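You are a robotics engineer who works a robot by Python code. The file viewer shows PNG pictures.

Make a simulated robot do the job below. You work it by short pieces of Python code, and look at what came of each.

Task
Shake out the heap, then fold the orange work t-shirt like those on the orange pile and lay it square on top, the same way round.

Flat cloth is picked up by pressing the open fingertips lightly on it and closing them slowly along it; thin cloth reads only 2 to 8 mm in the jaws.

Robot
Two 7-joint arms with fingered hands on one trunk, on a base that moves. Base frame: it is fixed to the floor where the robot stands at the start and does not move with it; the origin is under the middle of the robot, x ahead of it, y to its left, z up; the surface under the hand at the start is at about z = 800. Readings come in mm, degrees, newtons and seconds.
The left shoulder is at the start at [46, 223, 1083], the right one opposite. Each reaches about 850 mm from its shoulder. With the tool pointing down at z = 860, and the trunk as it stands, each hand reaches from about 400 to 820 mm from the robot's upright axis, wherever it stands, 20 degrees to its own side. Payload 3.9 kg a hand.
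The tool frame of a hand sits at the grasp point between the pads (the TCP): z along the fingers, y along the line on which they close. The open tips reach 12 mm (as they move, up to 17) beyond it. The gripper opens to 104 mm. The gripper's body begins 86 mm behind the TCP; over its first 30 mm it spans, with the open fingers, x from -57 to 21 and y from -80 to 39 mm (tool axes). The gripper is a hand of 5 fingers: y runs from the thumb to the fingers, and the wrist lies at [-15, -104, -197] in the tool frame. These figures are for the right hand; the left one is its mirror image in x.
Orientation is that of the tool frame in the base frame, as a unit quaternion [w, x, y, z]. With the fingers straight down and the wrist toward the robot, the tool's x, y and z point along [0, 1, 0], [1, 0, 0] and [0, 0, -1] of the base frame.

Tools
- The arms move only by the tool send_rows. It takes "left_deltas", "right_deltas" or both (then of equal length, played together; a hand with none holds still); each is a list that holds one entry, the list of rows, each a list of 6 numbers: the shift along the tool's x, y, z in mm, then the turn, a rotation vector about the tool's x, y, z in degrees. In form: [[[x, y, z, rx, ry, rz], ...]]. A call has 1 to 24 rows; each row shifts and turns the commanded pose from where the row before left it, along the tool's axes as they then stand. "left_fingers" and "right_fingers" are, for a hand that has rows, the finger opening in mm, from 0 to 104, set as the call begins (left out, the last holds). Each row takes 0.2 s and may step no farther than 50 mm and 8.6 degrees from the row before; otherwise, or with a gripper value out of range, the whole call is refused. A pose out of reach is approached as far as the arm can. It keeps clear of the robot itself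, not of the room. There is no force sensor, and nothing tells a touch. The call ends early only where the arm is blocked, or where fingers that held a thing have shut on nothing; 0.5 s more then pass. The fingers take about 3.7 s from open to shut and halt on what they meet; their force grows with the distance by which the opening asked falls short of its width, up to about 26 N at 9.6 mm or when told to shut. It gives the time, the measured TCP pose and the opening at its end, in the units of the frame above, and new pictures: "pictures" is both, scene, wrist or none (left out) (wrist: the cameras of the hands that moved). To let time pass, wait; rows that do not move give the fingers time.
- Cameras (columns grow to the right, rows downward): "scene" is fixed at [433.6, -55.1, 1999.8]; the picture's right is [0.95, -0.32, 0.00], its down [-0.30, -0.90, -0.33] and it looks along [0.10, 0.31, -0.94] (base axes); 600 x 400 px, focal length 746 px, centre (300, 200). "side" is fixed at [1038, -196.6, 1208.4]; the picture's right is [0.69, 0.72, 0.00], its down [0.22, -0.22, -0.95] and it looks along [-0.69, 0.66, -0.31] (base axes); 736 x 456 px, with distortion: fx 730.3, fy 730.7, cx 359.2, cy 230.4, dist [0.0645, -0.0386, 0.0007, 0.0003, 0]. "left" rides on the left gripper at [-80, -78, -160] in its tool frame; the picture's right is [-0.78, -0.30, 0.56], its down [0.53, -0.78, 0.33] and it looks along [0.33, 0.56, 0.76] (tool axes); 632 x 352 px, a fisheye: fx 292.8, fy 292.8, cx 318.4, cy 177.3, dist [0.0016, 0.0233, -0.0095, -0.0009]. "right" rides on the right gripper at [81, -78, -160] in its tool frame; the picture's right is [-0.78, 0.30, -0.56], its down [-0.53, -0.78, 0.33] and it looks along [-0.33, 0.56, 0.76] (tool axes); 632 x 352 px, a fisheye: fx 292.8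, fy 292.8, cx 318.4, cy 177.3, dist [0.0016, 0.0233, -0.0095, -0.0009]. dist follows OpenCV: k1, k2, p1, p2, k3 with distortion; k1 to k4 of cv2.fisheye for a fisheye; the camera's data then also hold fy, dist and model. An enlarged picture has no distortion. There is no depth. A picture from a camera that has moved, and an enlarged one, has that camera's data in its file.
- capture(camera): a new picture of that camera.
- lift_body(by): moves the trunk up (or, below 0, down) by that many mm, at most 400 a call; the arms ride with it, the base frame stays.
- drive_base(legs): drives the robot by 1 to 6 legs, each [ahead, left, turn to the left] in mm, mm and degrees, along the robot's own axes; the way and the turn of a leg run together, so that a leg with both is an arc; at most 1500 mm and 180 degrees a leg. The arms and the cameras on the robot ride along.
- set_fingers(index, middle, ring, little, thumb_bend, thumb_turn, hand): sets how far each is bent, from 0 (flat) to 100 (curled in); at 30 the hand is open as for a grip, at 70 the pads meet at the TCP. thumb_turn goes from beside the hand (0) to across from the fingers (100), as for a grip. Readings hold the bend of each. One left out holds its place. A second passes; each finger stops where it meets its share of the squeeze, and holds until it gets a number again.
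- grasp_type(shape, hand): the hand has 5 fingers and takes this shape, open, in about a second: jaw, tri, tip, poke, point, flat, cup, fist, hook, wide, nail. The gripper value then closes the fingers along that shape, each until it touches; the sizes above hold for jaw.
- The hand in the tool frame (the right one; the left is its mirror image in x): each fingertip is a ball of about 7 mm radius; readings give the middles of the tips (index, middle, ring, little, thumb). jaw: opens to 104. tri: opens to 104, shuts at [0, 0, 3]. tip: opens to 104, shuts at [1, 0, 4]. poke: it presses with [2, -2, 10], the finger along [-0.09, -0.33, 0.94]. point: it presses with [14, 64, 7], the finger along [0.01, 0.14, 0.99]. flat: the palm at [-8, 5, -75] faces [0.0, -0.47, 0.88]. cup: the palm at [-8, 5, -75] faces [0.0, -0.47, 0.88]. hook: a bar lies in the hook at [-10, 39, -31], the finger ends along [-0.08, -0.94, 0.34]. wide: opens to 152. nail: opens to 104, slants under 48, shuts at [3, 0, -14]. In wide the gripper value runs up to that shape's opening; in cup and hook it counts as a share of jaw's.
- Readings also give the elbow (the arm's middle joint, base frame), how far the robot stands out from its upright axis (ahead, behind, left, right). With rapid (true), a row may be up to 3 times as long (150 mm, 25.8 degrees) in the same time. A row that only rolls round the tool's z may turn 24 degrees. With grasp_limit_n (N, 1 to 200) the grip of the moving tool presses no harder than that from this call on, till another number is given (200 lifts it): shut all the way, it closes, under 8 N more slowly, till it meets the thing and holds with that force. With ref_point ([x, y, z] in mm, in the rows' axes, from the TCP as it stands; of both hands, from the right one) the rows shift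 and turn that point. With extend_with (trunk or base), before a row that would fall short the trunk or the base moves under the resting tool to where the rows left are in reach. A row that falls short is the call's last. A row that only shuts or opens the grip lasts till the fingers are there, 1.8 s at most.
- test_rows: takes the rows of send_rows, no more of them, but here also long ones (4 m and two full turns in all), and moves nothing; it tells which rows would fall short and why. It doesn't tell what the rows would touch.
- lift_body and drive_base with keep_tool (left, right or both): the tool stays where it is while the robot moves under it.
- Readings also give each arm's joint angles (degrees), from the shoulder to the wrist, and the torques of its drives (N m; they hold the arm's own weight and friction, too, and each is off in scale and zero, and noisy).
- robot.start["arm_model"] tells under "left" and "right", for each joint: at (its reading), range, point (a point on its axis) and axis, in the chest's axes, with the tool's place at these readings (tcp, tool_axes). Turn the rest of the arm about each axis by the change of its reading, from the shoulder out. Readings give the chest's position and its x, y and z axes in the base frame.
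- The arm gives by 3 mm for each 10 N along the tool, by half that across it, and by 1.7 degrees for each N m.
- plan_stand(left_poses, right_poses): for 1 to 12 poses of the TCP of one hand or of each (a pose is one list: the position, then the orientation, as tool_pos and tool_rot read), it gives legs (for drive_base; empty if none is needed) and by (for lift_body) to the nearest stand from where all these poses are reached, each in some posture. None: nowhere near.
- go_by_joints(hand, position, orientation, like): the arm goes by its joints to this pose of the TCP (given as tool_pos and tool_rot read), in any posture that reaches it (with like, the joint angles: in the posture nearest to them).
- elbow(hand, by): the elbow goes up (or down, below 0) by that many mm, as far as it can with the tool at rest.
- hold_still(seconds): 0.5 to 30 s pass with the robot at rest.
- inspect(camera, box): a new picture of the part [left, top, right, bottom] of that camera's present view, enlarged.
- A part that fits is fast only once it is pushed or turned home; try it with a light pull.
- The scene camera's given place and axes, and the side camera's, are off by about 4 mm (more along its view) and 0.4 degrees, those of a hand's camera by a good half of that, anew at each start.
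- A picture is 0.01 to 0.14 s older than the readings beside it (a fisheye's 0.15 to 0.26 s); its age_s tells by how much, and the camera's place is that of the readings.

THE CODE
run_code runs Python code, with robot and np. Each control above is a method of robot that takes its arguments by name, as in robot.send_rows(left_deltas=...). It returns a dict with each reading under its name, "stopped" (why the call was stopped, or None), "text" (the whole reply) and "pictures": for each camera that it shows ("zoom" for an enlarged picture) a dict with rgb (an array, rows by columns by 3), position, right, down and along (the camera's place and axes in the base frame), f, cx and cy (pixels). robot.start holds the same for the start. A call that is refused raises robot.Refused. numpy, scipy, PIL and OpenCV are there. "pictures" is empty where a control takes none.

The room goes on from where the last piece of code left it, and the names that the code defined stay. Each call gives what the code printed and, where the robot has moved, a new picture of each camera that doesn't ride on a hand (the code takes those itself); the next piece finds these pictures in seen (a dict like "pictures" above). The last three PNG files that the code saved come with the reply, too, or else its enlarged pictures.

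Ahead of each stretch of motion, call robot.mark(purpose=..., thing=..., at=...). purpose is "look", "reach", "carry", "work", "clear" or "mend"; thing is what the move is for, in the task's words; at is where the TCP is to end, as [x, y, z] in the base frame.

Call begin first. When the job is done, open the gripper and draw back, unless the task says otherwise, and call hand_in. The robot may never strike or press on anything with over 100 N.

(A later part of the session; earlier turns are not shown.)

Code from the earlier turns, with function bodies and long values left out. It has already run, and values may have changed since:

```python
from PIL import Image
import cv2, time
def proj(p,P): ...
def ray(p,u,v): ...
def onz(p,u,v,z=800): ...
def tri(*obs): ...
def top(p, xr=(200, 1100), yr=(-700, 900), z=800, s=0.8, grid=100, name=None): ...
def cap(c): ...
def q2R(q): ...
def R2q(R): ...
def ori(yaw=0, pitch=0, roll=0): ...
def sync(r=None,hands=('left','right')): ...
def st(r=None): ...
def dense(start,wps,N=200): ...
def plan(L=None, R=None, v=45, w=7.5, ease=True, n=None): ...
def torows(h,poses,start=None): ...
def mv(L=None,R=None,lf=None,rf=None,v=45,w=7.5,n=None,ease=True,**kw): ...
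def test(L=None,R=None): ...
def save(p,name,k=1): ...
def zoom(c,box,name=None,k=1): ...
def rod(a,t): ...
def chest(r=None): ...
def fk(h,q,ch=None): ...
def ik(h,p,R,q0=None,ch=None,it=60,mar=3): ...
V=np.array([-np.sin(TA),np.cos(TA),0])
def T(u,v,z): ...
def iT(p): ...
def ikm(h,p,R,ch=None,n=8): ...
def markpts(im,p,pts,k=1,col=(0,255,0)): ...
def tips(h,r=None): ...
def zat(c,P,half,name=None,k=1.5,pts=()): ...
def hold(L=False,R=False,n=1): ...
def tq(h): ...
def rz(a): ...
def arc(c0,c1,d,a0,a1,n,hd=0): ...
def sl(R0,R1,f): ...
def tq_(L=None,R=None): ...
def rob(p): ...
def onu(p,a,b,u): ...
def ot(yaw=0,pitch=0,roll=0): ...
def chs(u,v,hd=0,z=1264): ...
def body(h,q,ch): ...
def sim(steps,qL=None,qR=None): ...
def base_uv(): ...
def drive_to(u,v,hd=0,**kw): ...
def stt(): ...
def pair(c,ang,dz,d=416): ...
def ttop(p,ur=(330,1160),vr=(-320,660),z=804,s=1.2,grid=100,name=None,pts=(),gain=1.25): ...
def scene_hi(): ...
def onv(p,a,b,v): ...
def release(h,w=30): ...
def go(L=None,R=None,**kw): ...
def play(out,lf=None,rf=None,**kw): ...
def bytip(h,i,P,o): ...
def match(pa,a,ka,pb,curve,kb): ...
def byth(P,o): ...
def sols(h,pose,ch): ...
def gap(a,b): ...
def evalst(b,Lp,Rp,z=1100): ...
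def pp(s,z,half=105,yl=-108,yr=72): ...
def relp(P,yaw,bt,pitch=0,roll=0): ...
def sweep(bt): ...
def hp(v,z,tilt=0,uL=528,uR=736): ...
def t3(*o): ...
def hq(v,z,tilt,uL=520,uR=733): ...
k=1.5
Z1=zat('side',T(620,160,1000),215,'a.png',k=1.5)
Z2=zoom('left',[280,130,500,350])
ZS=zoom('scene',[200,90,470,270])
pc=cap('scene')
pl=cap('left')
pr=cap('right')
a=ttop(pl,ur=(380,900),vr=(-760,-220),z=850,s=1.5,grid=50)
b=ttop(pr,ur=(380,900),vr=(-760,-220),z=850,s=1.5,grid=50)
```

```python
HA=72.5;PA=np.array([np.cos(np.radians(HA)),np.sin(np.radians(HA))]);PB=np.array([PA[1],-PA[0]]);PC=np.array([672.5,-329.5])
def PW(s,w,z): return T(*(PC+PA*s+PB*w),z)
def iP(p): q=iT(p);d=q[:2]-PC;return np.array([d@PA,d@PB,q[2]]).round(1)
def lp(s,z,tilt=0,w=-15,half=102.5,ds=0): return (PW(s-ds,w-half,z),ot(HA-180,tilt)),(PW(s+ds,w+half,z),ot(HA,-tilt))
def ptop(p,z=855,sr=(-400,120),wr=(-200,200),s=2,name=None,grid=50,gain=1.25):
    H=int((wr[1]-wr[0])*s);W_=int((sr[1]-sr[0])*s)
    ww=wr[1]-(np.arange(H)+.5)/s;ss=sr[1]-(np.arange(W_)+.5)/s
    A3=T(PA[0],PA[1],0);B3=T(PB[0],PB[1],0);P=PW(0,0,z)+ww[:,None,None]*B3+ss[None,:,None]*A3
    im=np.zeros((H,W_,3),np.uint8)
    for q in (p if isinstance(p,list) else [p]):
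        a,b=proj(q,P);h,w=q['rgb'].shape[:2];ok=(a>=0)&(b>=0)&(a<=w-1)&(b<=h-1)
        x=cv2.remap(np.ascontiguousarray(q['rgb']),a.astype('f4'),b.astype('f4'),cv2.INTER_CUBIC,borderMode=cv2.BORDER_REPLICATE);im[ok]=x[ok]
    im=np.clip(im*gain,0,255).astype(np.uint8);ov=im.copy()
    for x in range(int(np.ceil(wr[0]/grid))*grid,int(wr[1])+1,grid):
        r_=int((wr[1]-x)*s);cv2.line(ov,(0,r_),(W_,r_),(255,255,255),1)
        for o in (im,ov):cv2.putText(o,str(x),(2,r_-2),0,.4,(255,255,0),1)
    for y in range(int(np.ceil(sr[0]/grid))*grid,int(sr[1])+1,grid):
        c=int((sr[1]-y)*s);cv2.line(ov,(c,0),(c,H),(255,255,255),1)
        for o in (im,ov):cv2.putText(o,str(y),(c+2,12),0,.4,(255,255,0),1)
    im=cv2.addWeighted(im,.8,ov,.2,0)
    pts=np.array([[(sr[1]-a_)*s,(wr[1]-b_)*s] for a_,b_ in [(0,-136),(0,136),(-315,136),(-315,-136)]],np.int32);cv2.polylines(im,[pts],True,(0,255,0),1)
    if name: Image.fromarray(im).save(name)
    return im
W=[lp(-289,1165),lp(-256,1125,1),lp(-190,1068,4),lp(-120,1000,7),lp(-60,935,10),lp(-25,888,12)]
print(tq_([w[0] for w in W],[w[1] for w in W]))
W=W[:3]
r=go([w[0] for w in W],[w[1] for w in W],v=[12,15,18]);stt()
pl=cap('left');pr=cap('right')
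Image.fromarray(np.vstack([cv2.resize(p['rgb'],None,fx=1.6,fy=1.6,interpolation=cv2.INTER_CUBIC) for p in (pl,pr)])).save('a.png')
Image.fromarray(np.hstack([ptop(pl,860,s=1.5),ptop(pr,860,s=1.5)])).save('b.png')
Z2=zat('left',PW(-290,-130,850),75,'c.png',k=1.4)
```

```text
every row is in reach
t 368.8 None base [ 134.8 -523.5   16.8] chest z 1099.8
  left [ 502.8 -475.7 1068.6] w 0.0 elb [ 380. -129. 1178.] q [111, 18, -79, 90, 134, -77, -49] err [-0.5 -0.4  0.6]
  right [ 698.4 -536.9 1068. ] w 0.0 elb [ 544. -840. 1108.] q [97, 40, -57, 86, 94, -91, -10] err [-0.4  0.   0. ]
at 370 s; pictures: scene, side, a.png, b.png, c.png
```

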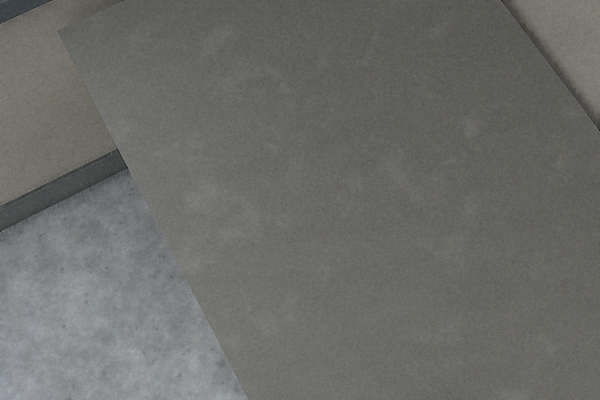

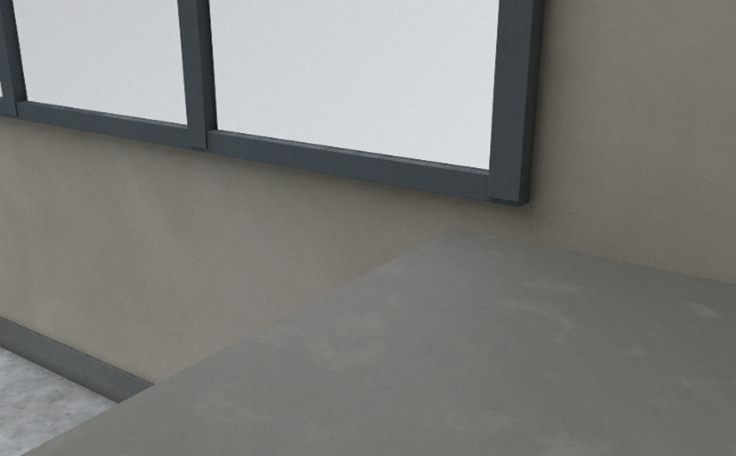

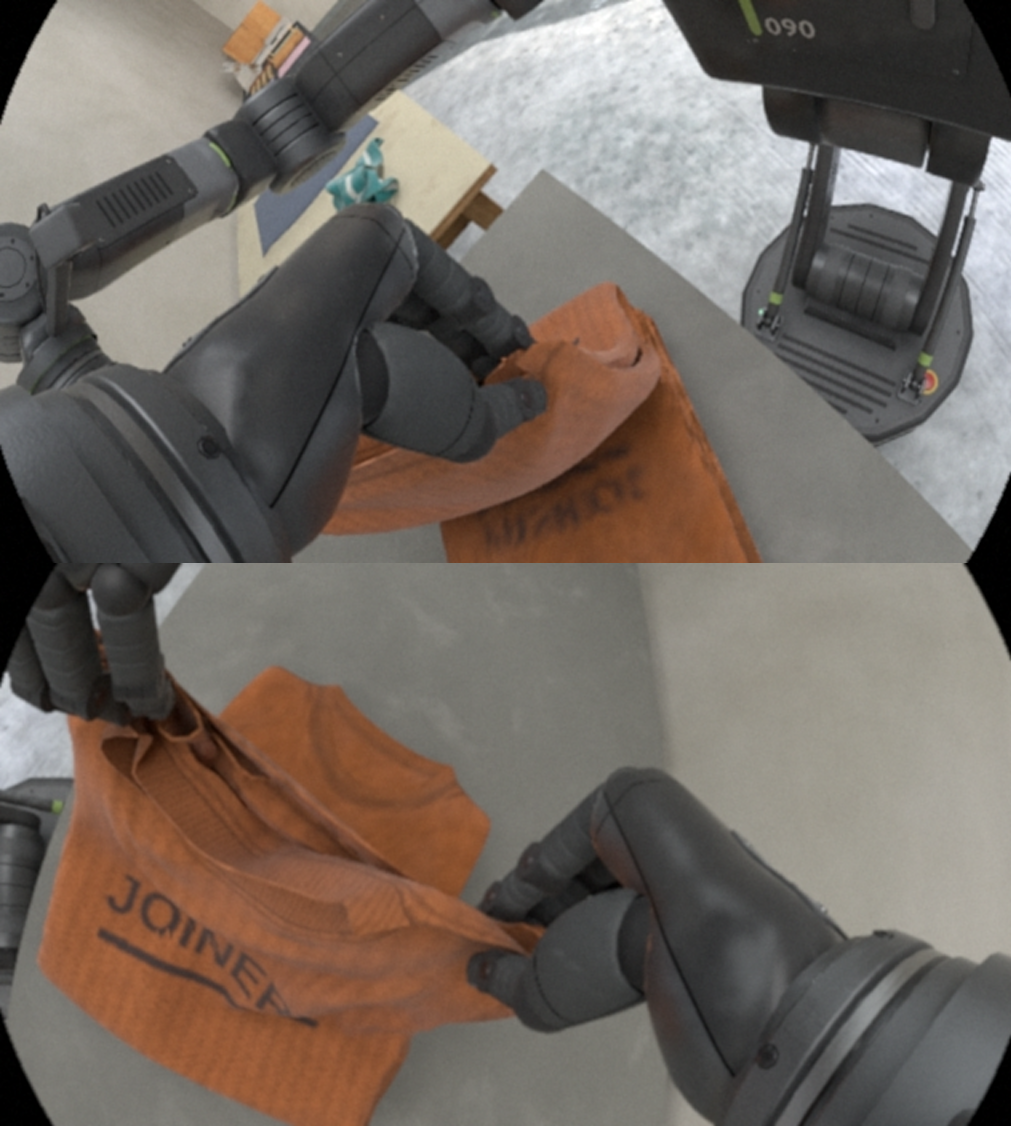

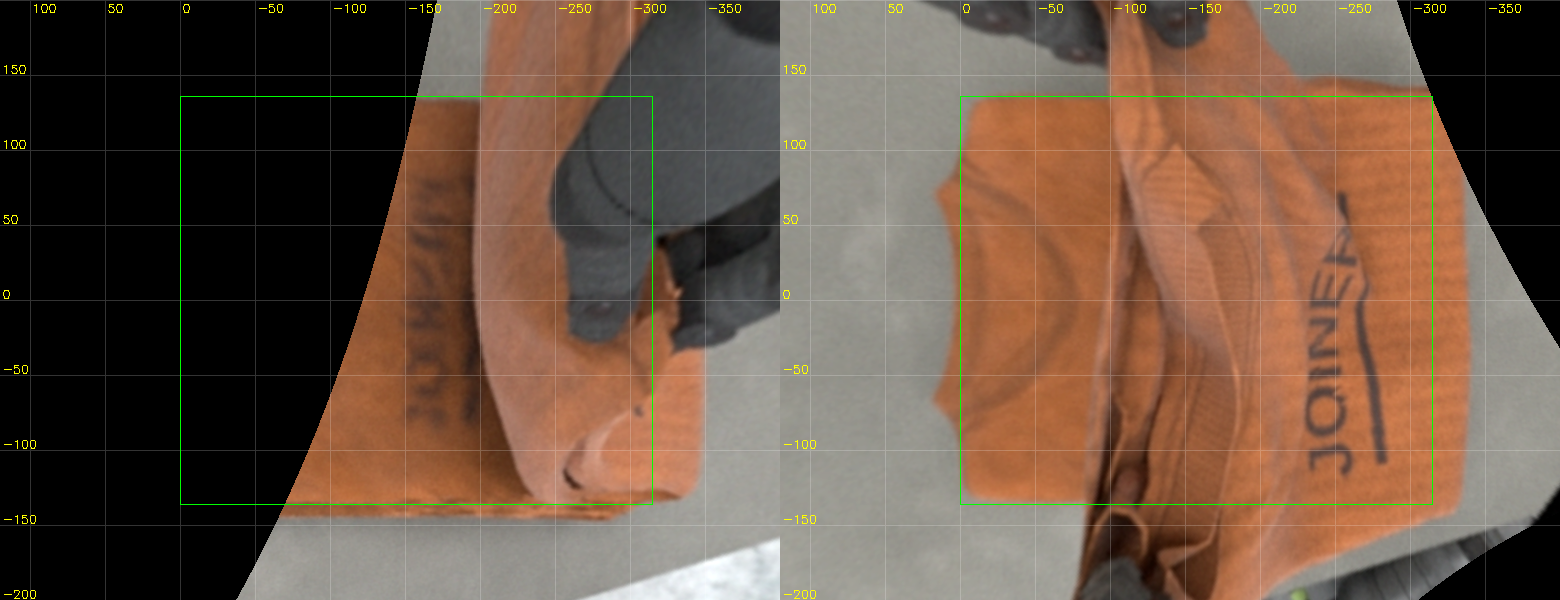

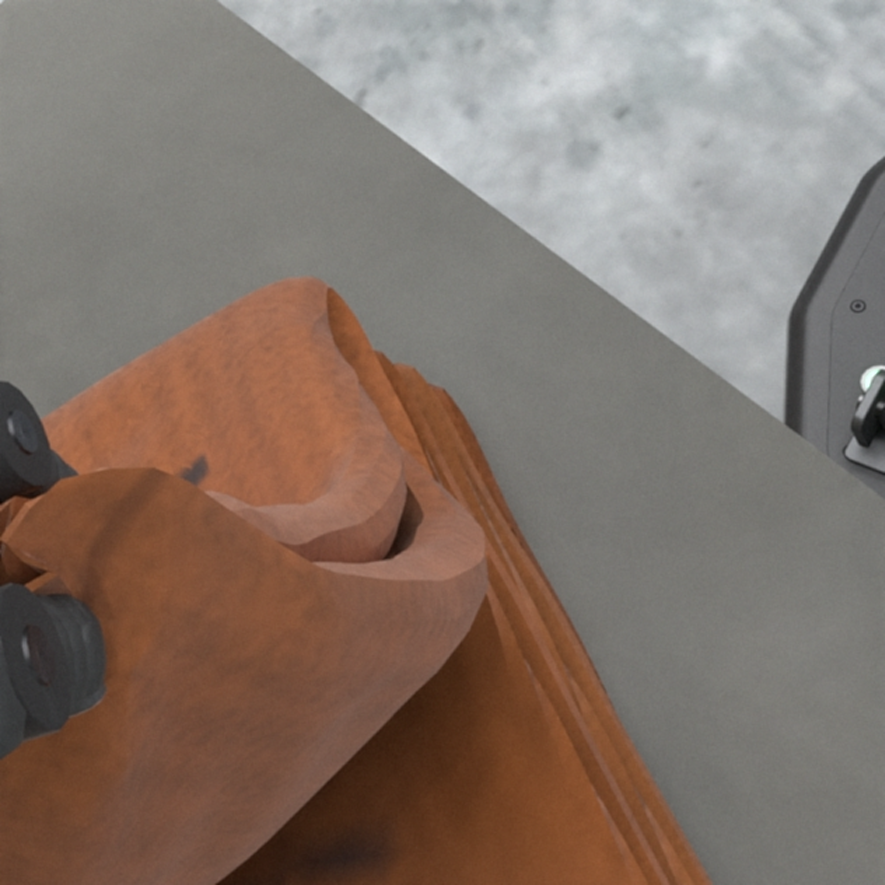

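```python
W=[lp(-120,1000,7),lp(-62,938,10),lp(-30,895,12)]
r=go([w[0] for w in W],[w[1] for w in W],v=[20,18,12]);stt()
pl=cap('left');pr=cap('right')
Image.fromarray(np.vstack([cv2.resize(p['rgb'],None,fx=1.6,fy=1.6,interpolation=cv2.INTER_CUBIC) for p in (pl,pr)])).save('a.png')
Image.fromarray(np.hstack([ptop(pl,870,s=1.5),ptop(pr,870,s=1.5)])).save('b.png')
Z2=zat('left',PW(-170,-120,860),125,'c.png',k=1.5)
```

```text
t 373.1 None base [ 134.8 -523.5   16.8] chest z 1099.9
  left [ 551.1 -321.7  895.5] w 0.0 elb [ 333.  -58. 1062.] q [89, 34, -83, 81, 131, -82, -81] err [-0.5  1.   0.5]
  right [ 746.1 -383.2  895.9] w 0.0 elb [ 561. -687. 1057.] q [88, 13, -68, 57, 79, -77, -16] err [-1.1  1.   0.9]
at 374 s; pictures: scene, side, a.png, b.png, c.png
```

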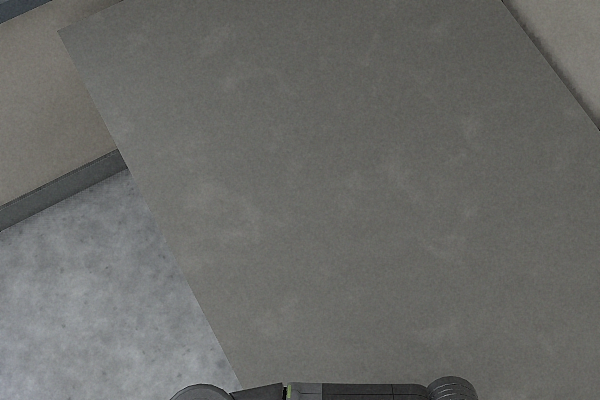

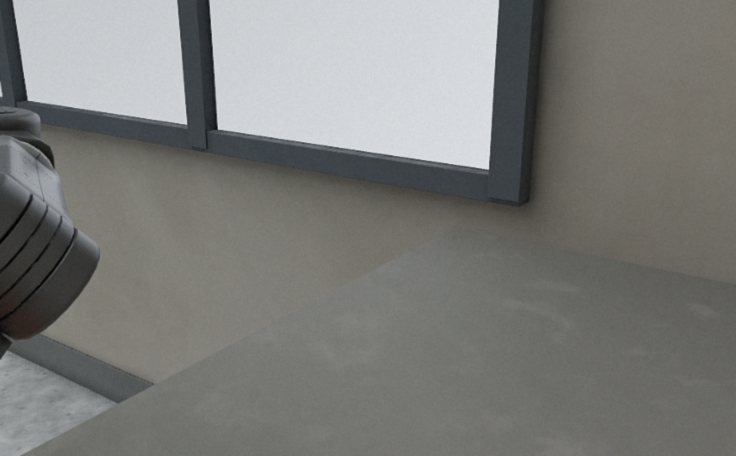

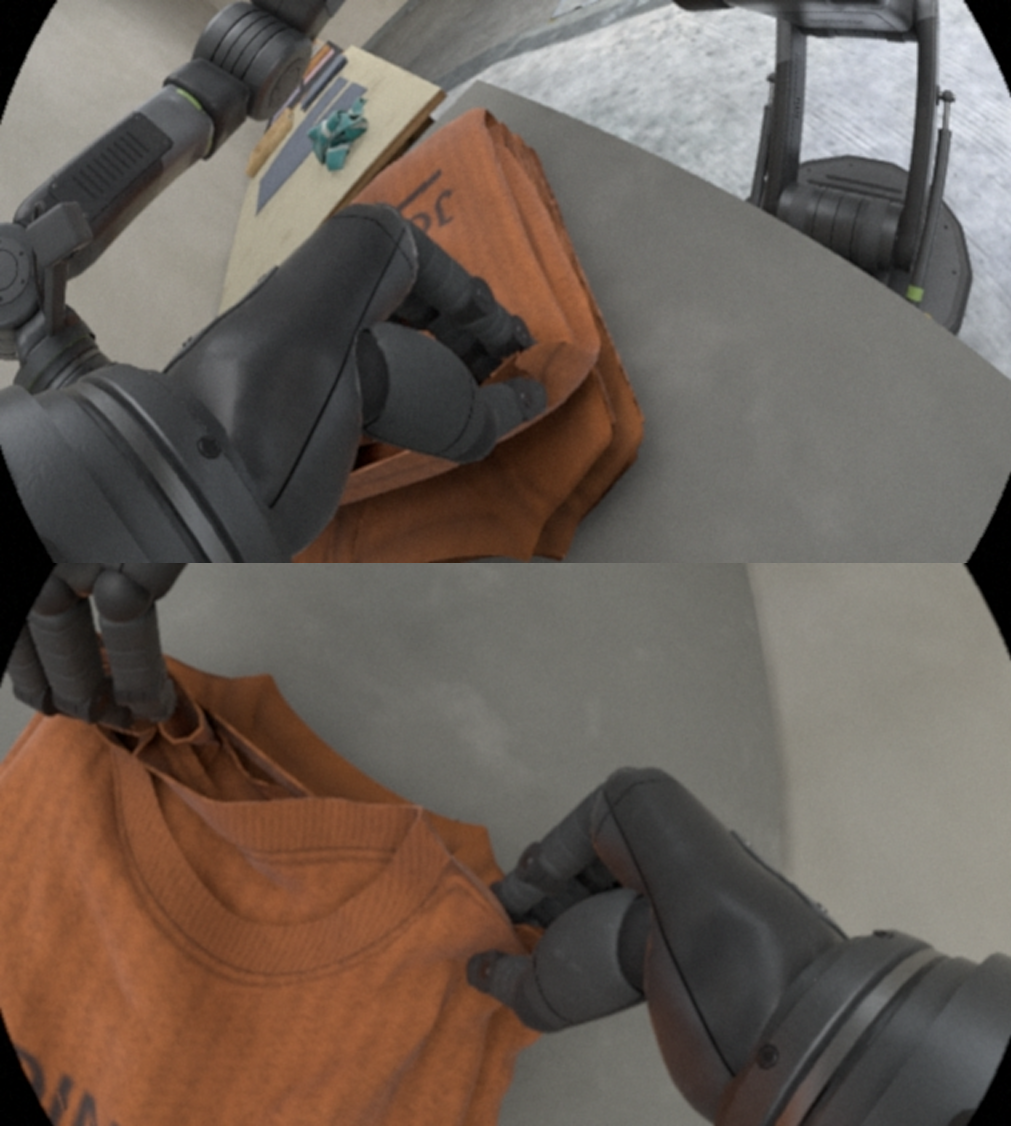

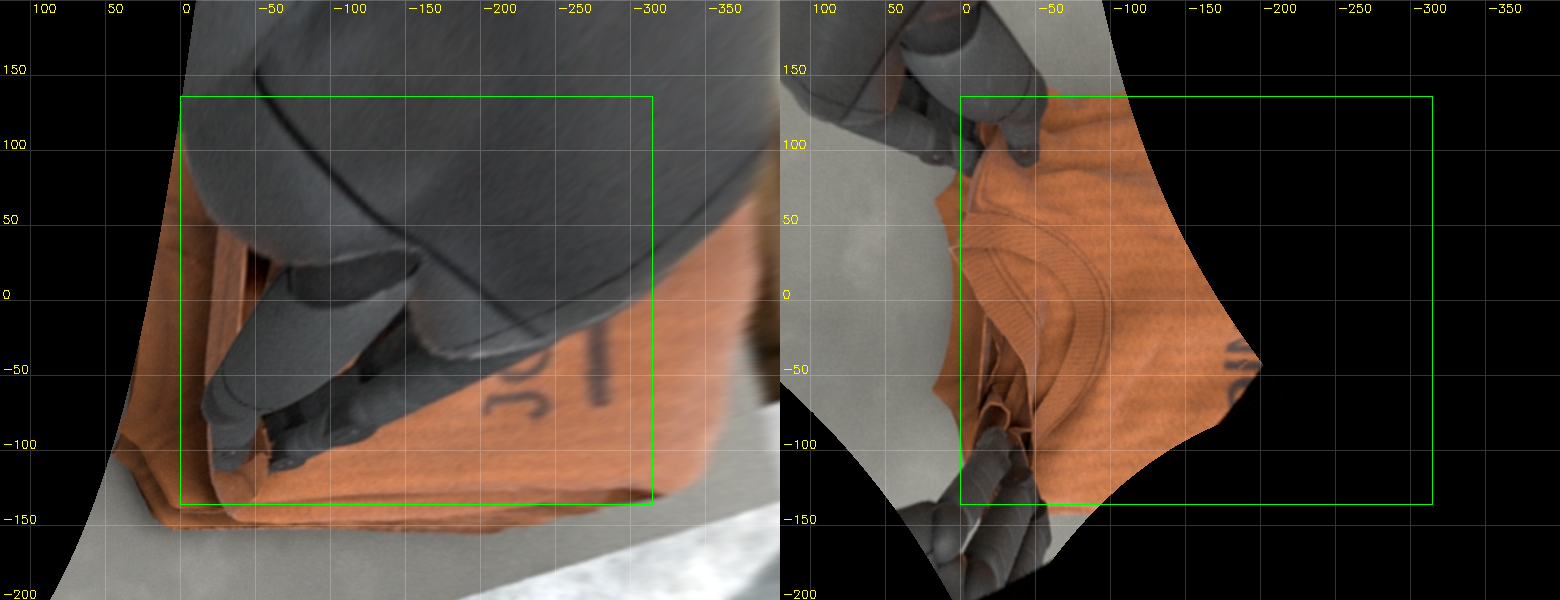

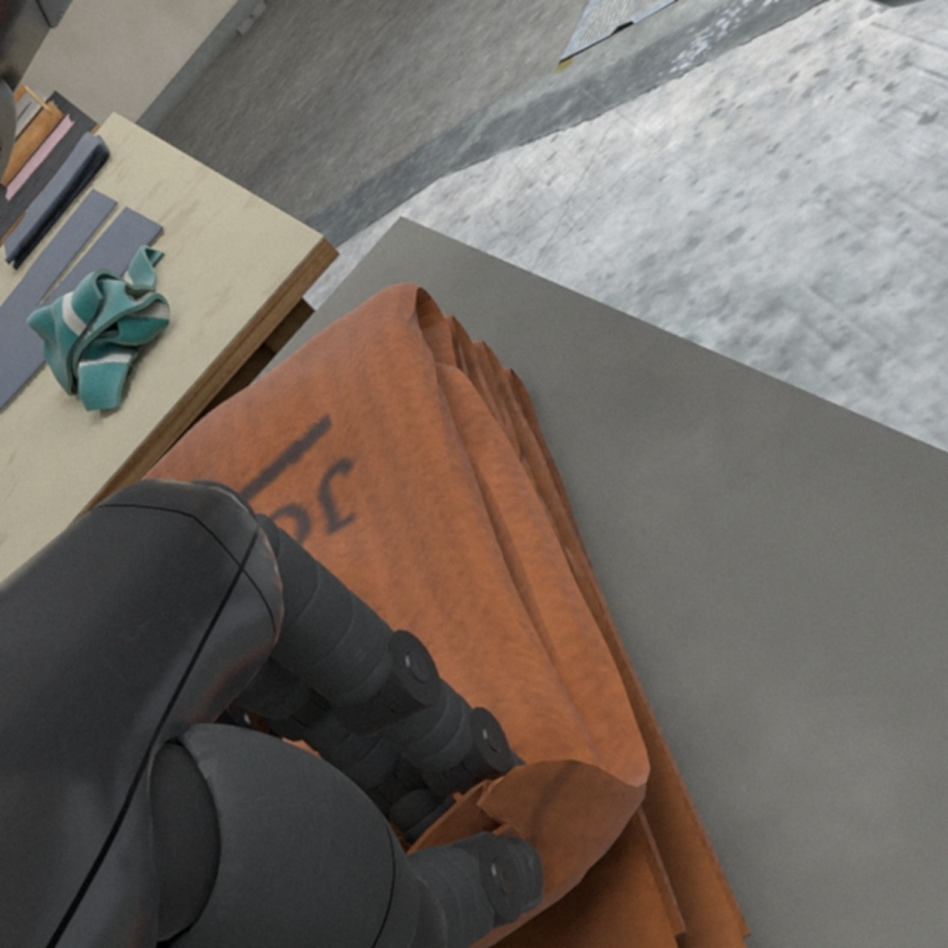

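```python
W=[lp(-21,882,12,w=-12,half=103,ds=-5)]
r=go([w[0] for w in W],[w[1] for w in W],v=9)
robot.mark(purpose='clear',thing='folded orange t-shirt on the orange pile',at=PW(40,-115,960).tolist())
W=lp(-7,882,10,w=-12,half=103,ds=-5)
r=mv([W[0]],[W[1]],n=5,ease=False,lf=30,rf=30);stt()
W=[lp(16,885,6,w=-11,half=104,ds=-3),lp(38,905,3,w=-11,half=104),lp(40,960,0,w=-11,half=104)]
print(tq_([w[0] for w in W],[w[1] for w in W]))
r=go([w[0] for w in W],[w[1] for w in W],v=[9,12,22]);stt()
pl=cap('left');pr=cap('right')
Image.fromarray(np.vstack([cv2.resize(p['rgb'],None,fx=1.6,fy=1.6,interpolation=cv2.INTER_CUBIC) for p in (pl,pr)])).save('a.png')
Image.fromarray(np.hstack([ptop(pl,880,s=1.5),ptop(pr,880,s=1.5)])).save('b.png')
Z2=zat('left',PW(-110,-90,870),130,'c.png',k=1.5)
```

```text
t 381.3 None base [ 134.8 -523.5   16.8] chest z 1099.9
  left [ 562.5 -297.1  882.1] w 22.7 elb [ 334.  -59. 1059.] q [88, 33, -83, 76, 130, -84, -84] err [ 0.4 -0.2  0.1]
  right [ 755.6 -367.7  882.6] w 24.8 elb [ 558. -671. 1051.] q [87, 10, -68, 52, 78, -74, -19] err [-0.2  0.6  0.6]
every row is in reach
t 383.6 None base [ 134.8 -523.5   16.8] chest z 1100.3
  left [ 575.  -256.8  960.3] w 29.2 elb [ 336.  -59. 1117.] q [100, 33, -84, 74, 128, -92, -80] err [ 0.1 -0.   0.3]
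  right [ 773.3 -318.3  960.3] w 29.2 elb [ 556. -643. 1088.] q [93, 6, -64, 44, 82, -70, -22] err [-0.1  1.   0.3]
at 384 s; pictures: scene, side, a.png, b.png, c.png
```

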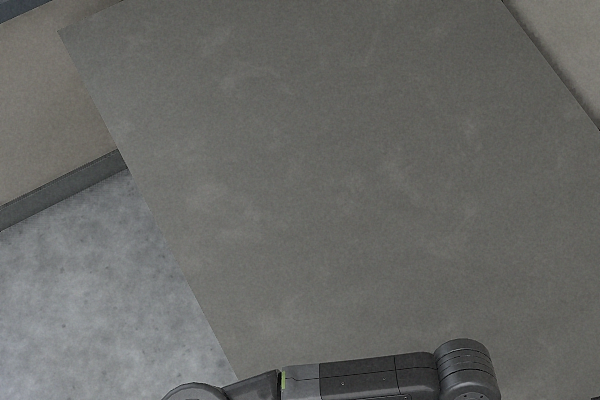

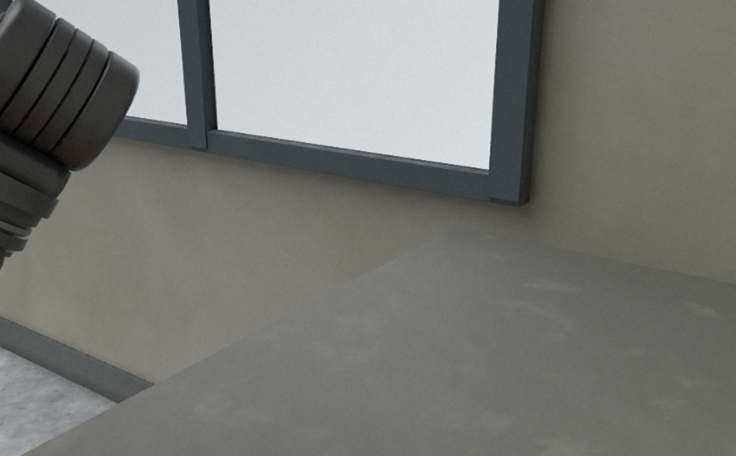

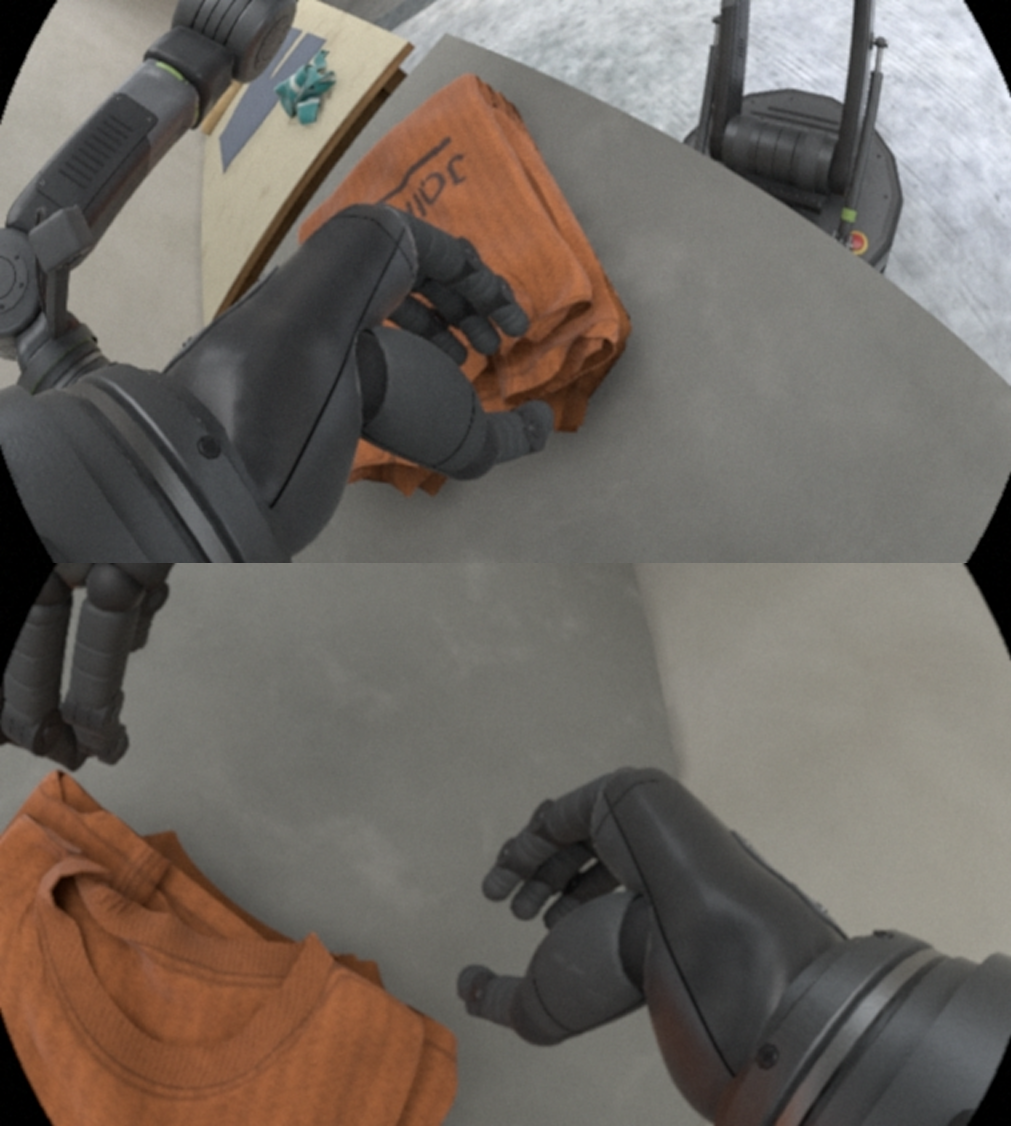

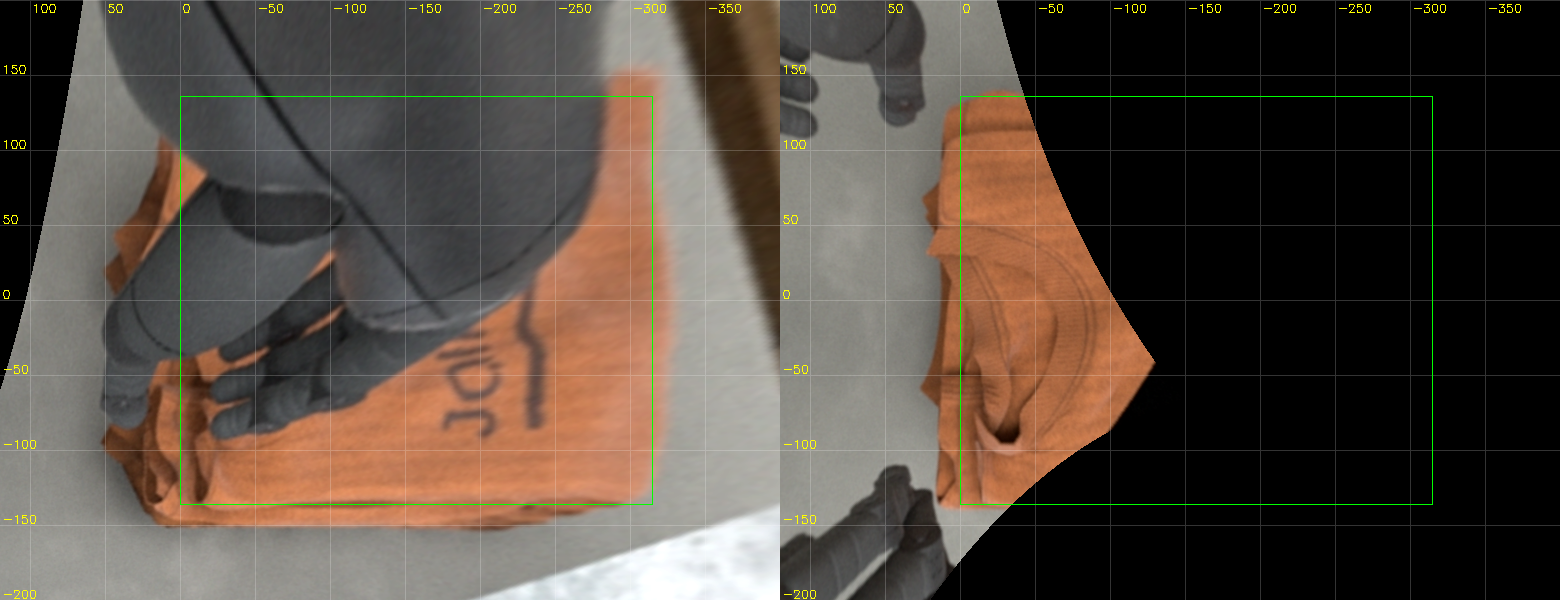

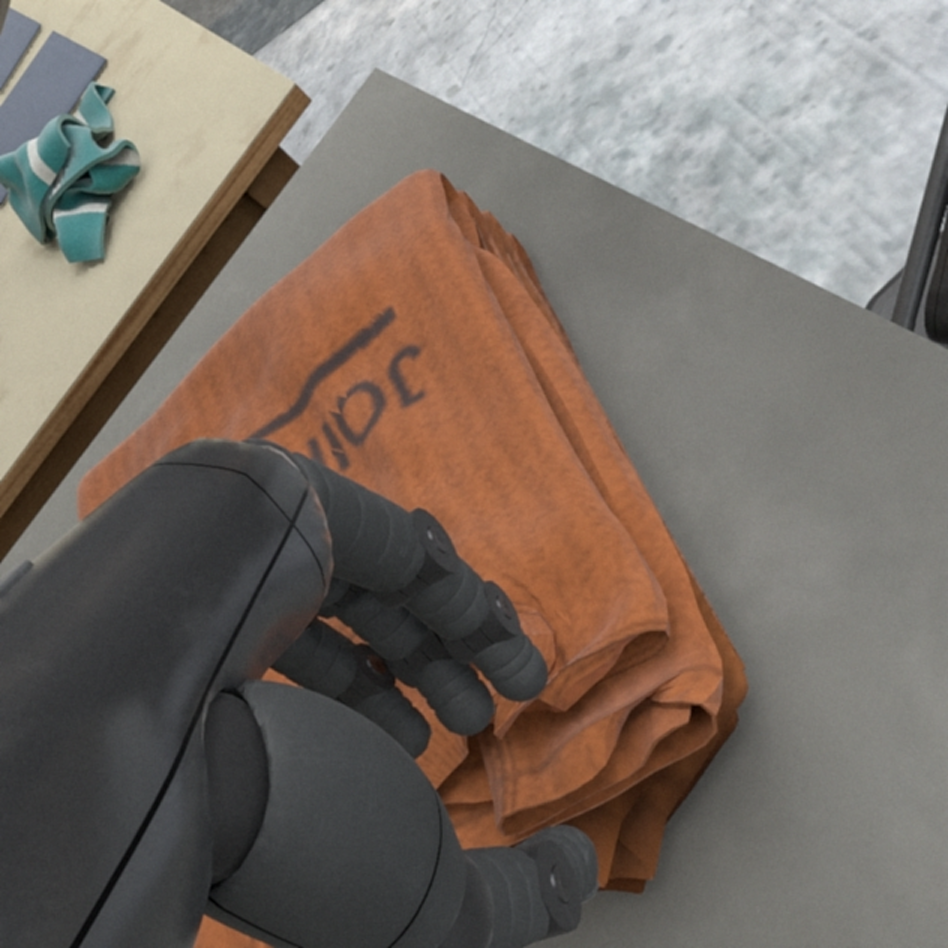

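```python
Z3=zat('right',PW(-25,-60,885),85,'a.png',k=1.6)
Z2=zat('left',PW(-10,-95,880),60,'b.png',k=1.5)
print(iP(pr['position']),iP(pl['position']))
```

```text
[ -38.7   11.8 1120.1] [ 119.1 -195.9 1121.8]
at 384 s; pictures: a.png, b.png
```

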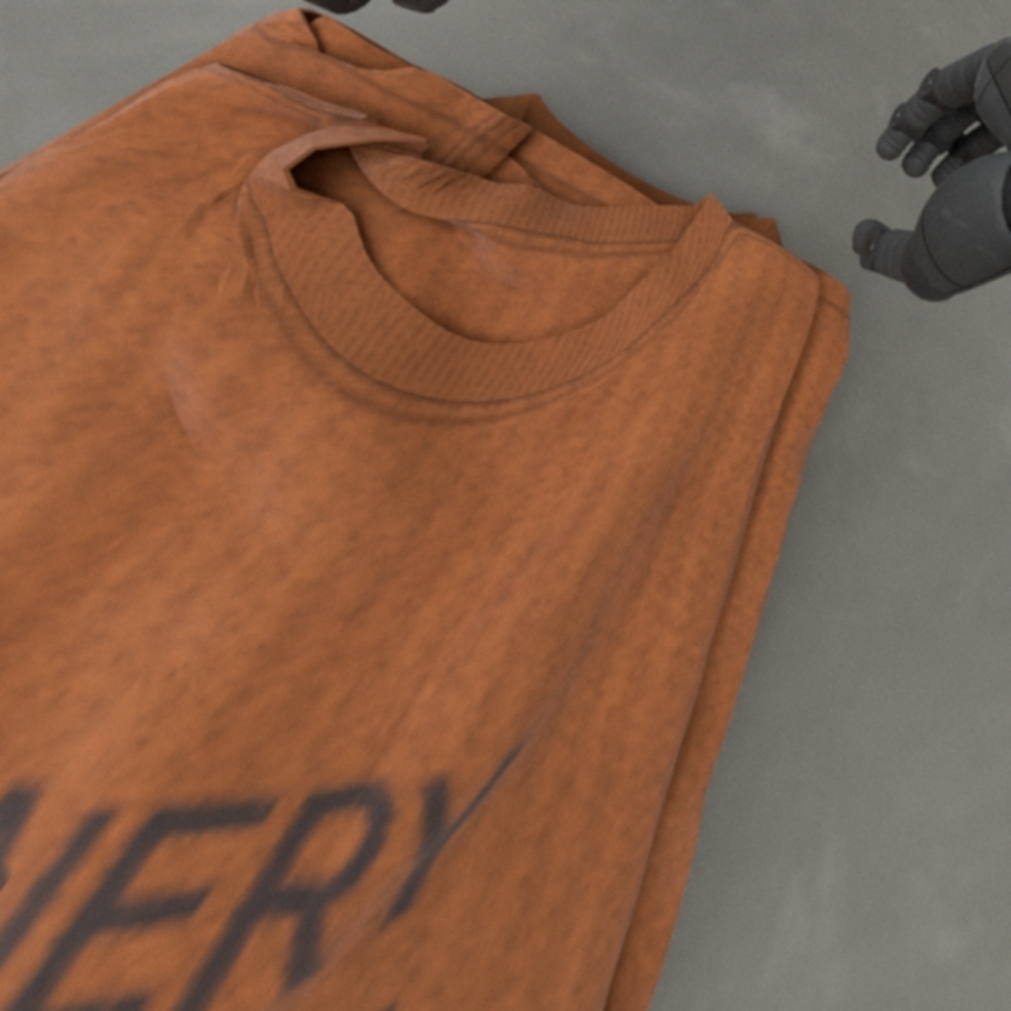

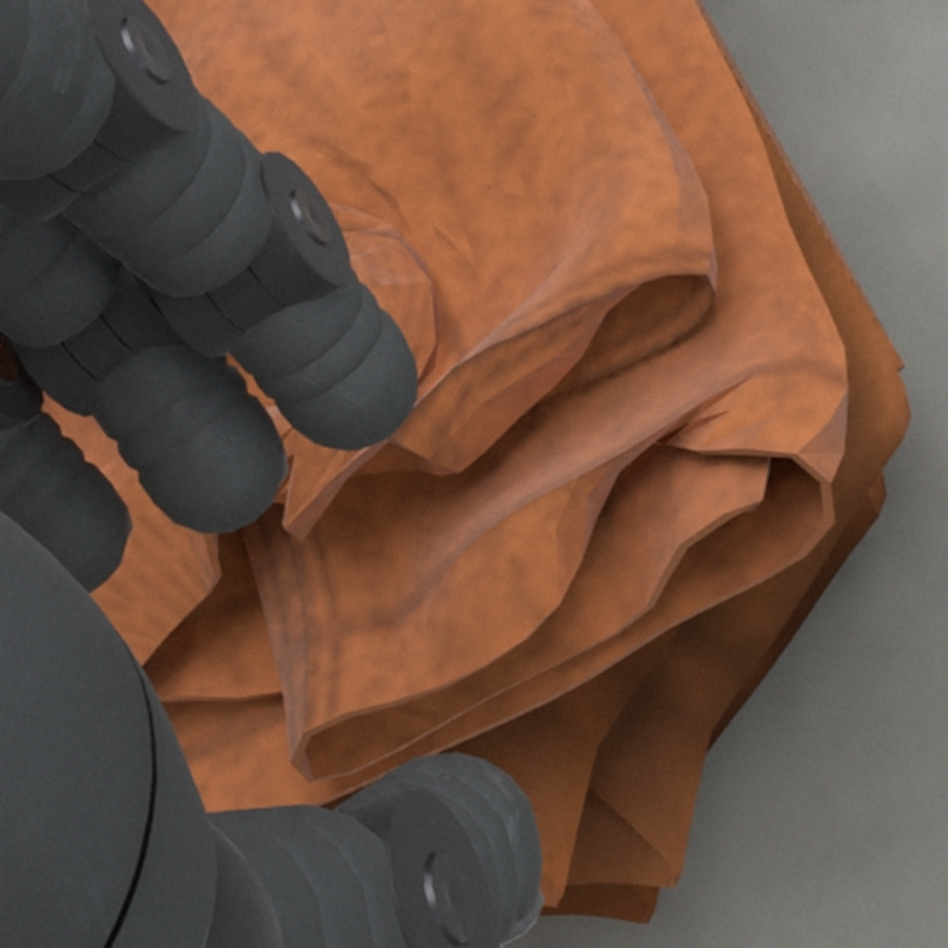

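```python
ZW=zoom('right',[0,172,300,352]);print(ZW['rgb'].shape,ZW['f'])
Image.fromarray(cv2.resize(ZW['rgb'],None,fx=1.5,fy=1.5,interpolation=cv2.INTER_CUBIC)).save('a.png')
ptop([ZW,Z3],885,s=2.2,name='b.png')
k=1.5
for nm,a,b in (('near collar tip',(428,141),(300,535)),('near shoulder corner',(217,64),(712,275)),('near hem corner',(305,10),(832,490)),('flap hem tip',(532,128),(310,775))):
    X,e=tri((Z3,a[0]/1.6,a[1]/1.6),(Z2,b[0]/1.5,b[1]/1.5));print(nm,iP(X),e)
```

```text
(632, 632, 3) 290.6
near collar tip [-10.5 -71.3 885.5] [0.2, 0.2]
near shoulder corner [ -14.7 -135.4  877.7] [0.1, 0.1]
near hem corner [  16.1 -136.8  874.8] [1.2, 1.2]
flap hem tip [ 13.6 -52.7 870.4] [0.4, 0.4]
at 384 s; pictures: a.png, b.png
```

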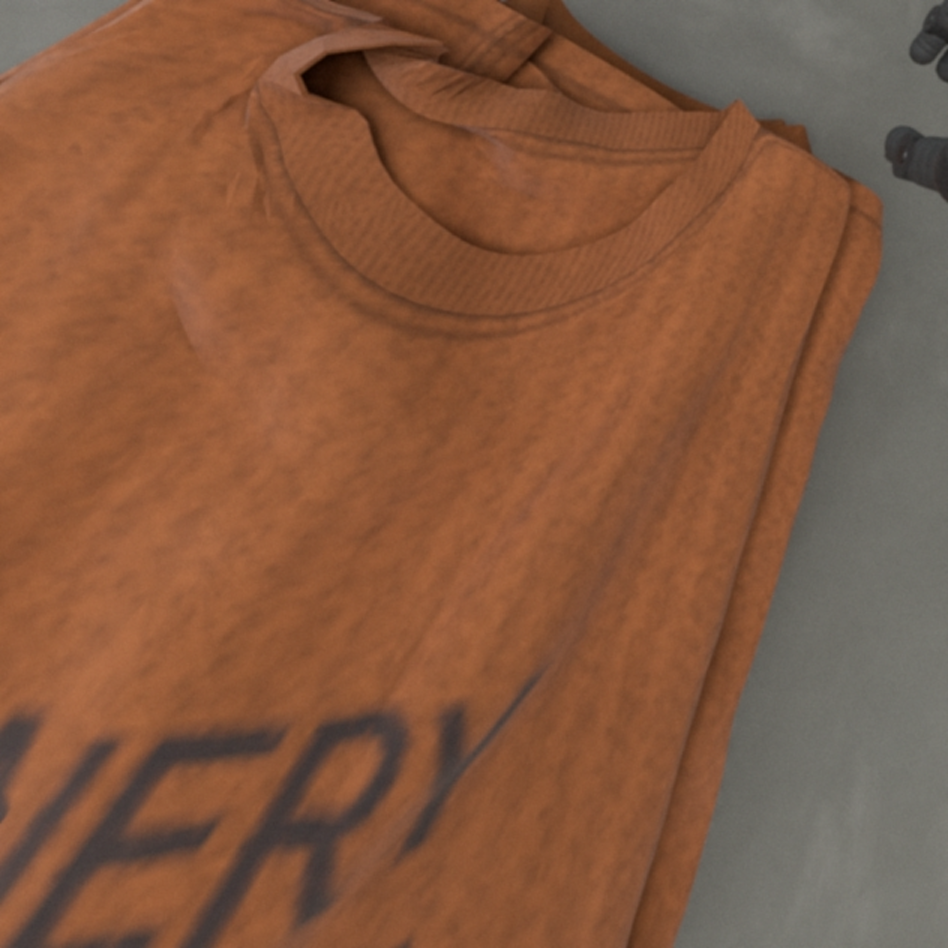

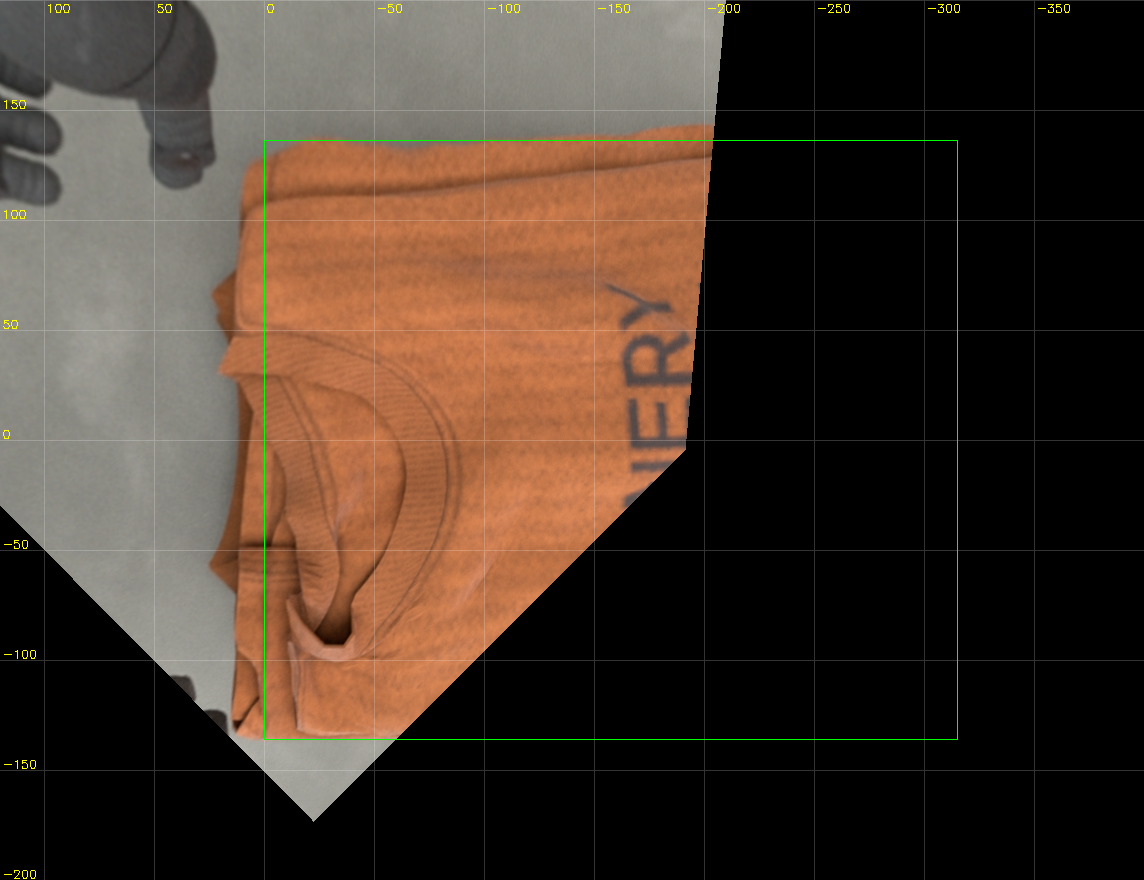

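```python
oC=ot(HA-180,0)
robot.mark(purpose='work',thing='collar of the folded orange t-shirt (straighten it)',at=PW(10,-91,886).tolist())
r=go(L=[(PW(-16,-95,925),oC),(PW(-20,-95,884),oC)],v=[22,13],lf=38)
print([iP(x) for x in tips('left')])
r=play(hold(L=True,n=1),lf=0)
Z3=zat('right',PW(-20,-85,885),50,'a.png',k=1.3)
r=go(L=[(PW(-4,-93,891),oC),(PW(10,-91,888),oC)],v=7);stt()
Z3=zat('right',PW(-25,-60,885),85,'b.png',k=1.6)
Z2=zat('left',PW(-10,-95,880),70,'c.png',k=1.4)
```

```text
[array([-46.3, -99.9, 880.1]), array([-46.4, -82.7, 880.2]), array([-47.4, -67.1, 884.1]), array([-48.7, -51.4, 895.8]), array([  7.3, -94. , 881.2])]
t 389.9 None base [ 134.8 -523.5   16.8] chest z 1099.2
  left [ 589.6 -293.2  888. ] w 0.0 elb [ 355.  -77. 1080.] q [93, 29, -86, 73, 123, -85, -82] err [ 1.  -0.4  0. ]
  right [ 773.1 -318.7  960. ] w 29.2 elb [ 556. -643. 1087.] q [94, 6, -64, 44, 82, -70, -22] err [-0.2  0.6  0. ]
at 391 s; pictures: scene, side, a.png, b.png, c.png
```

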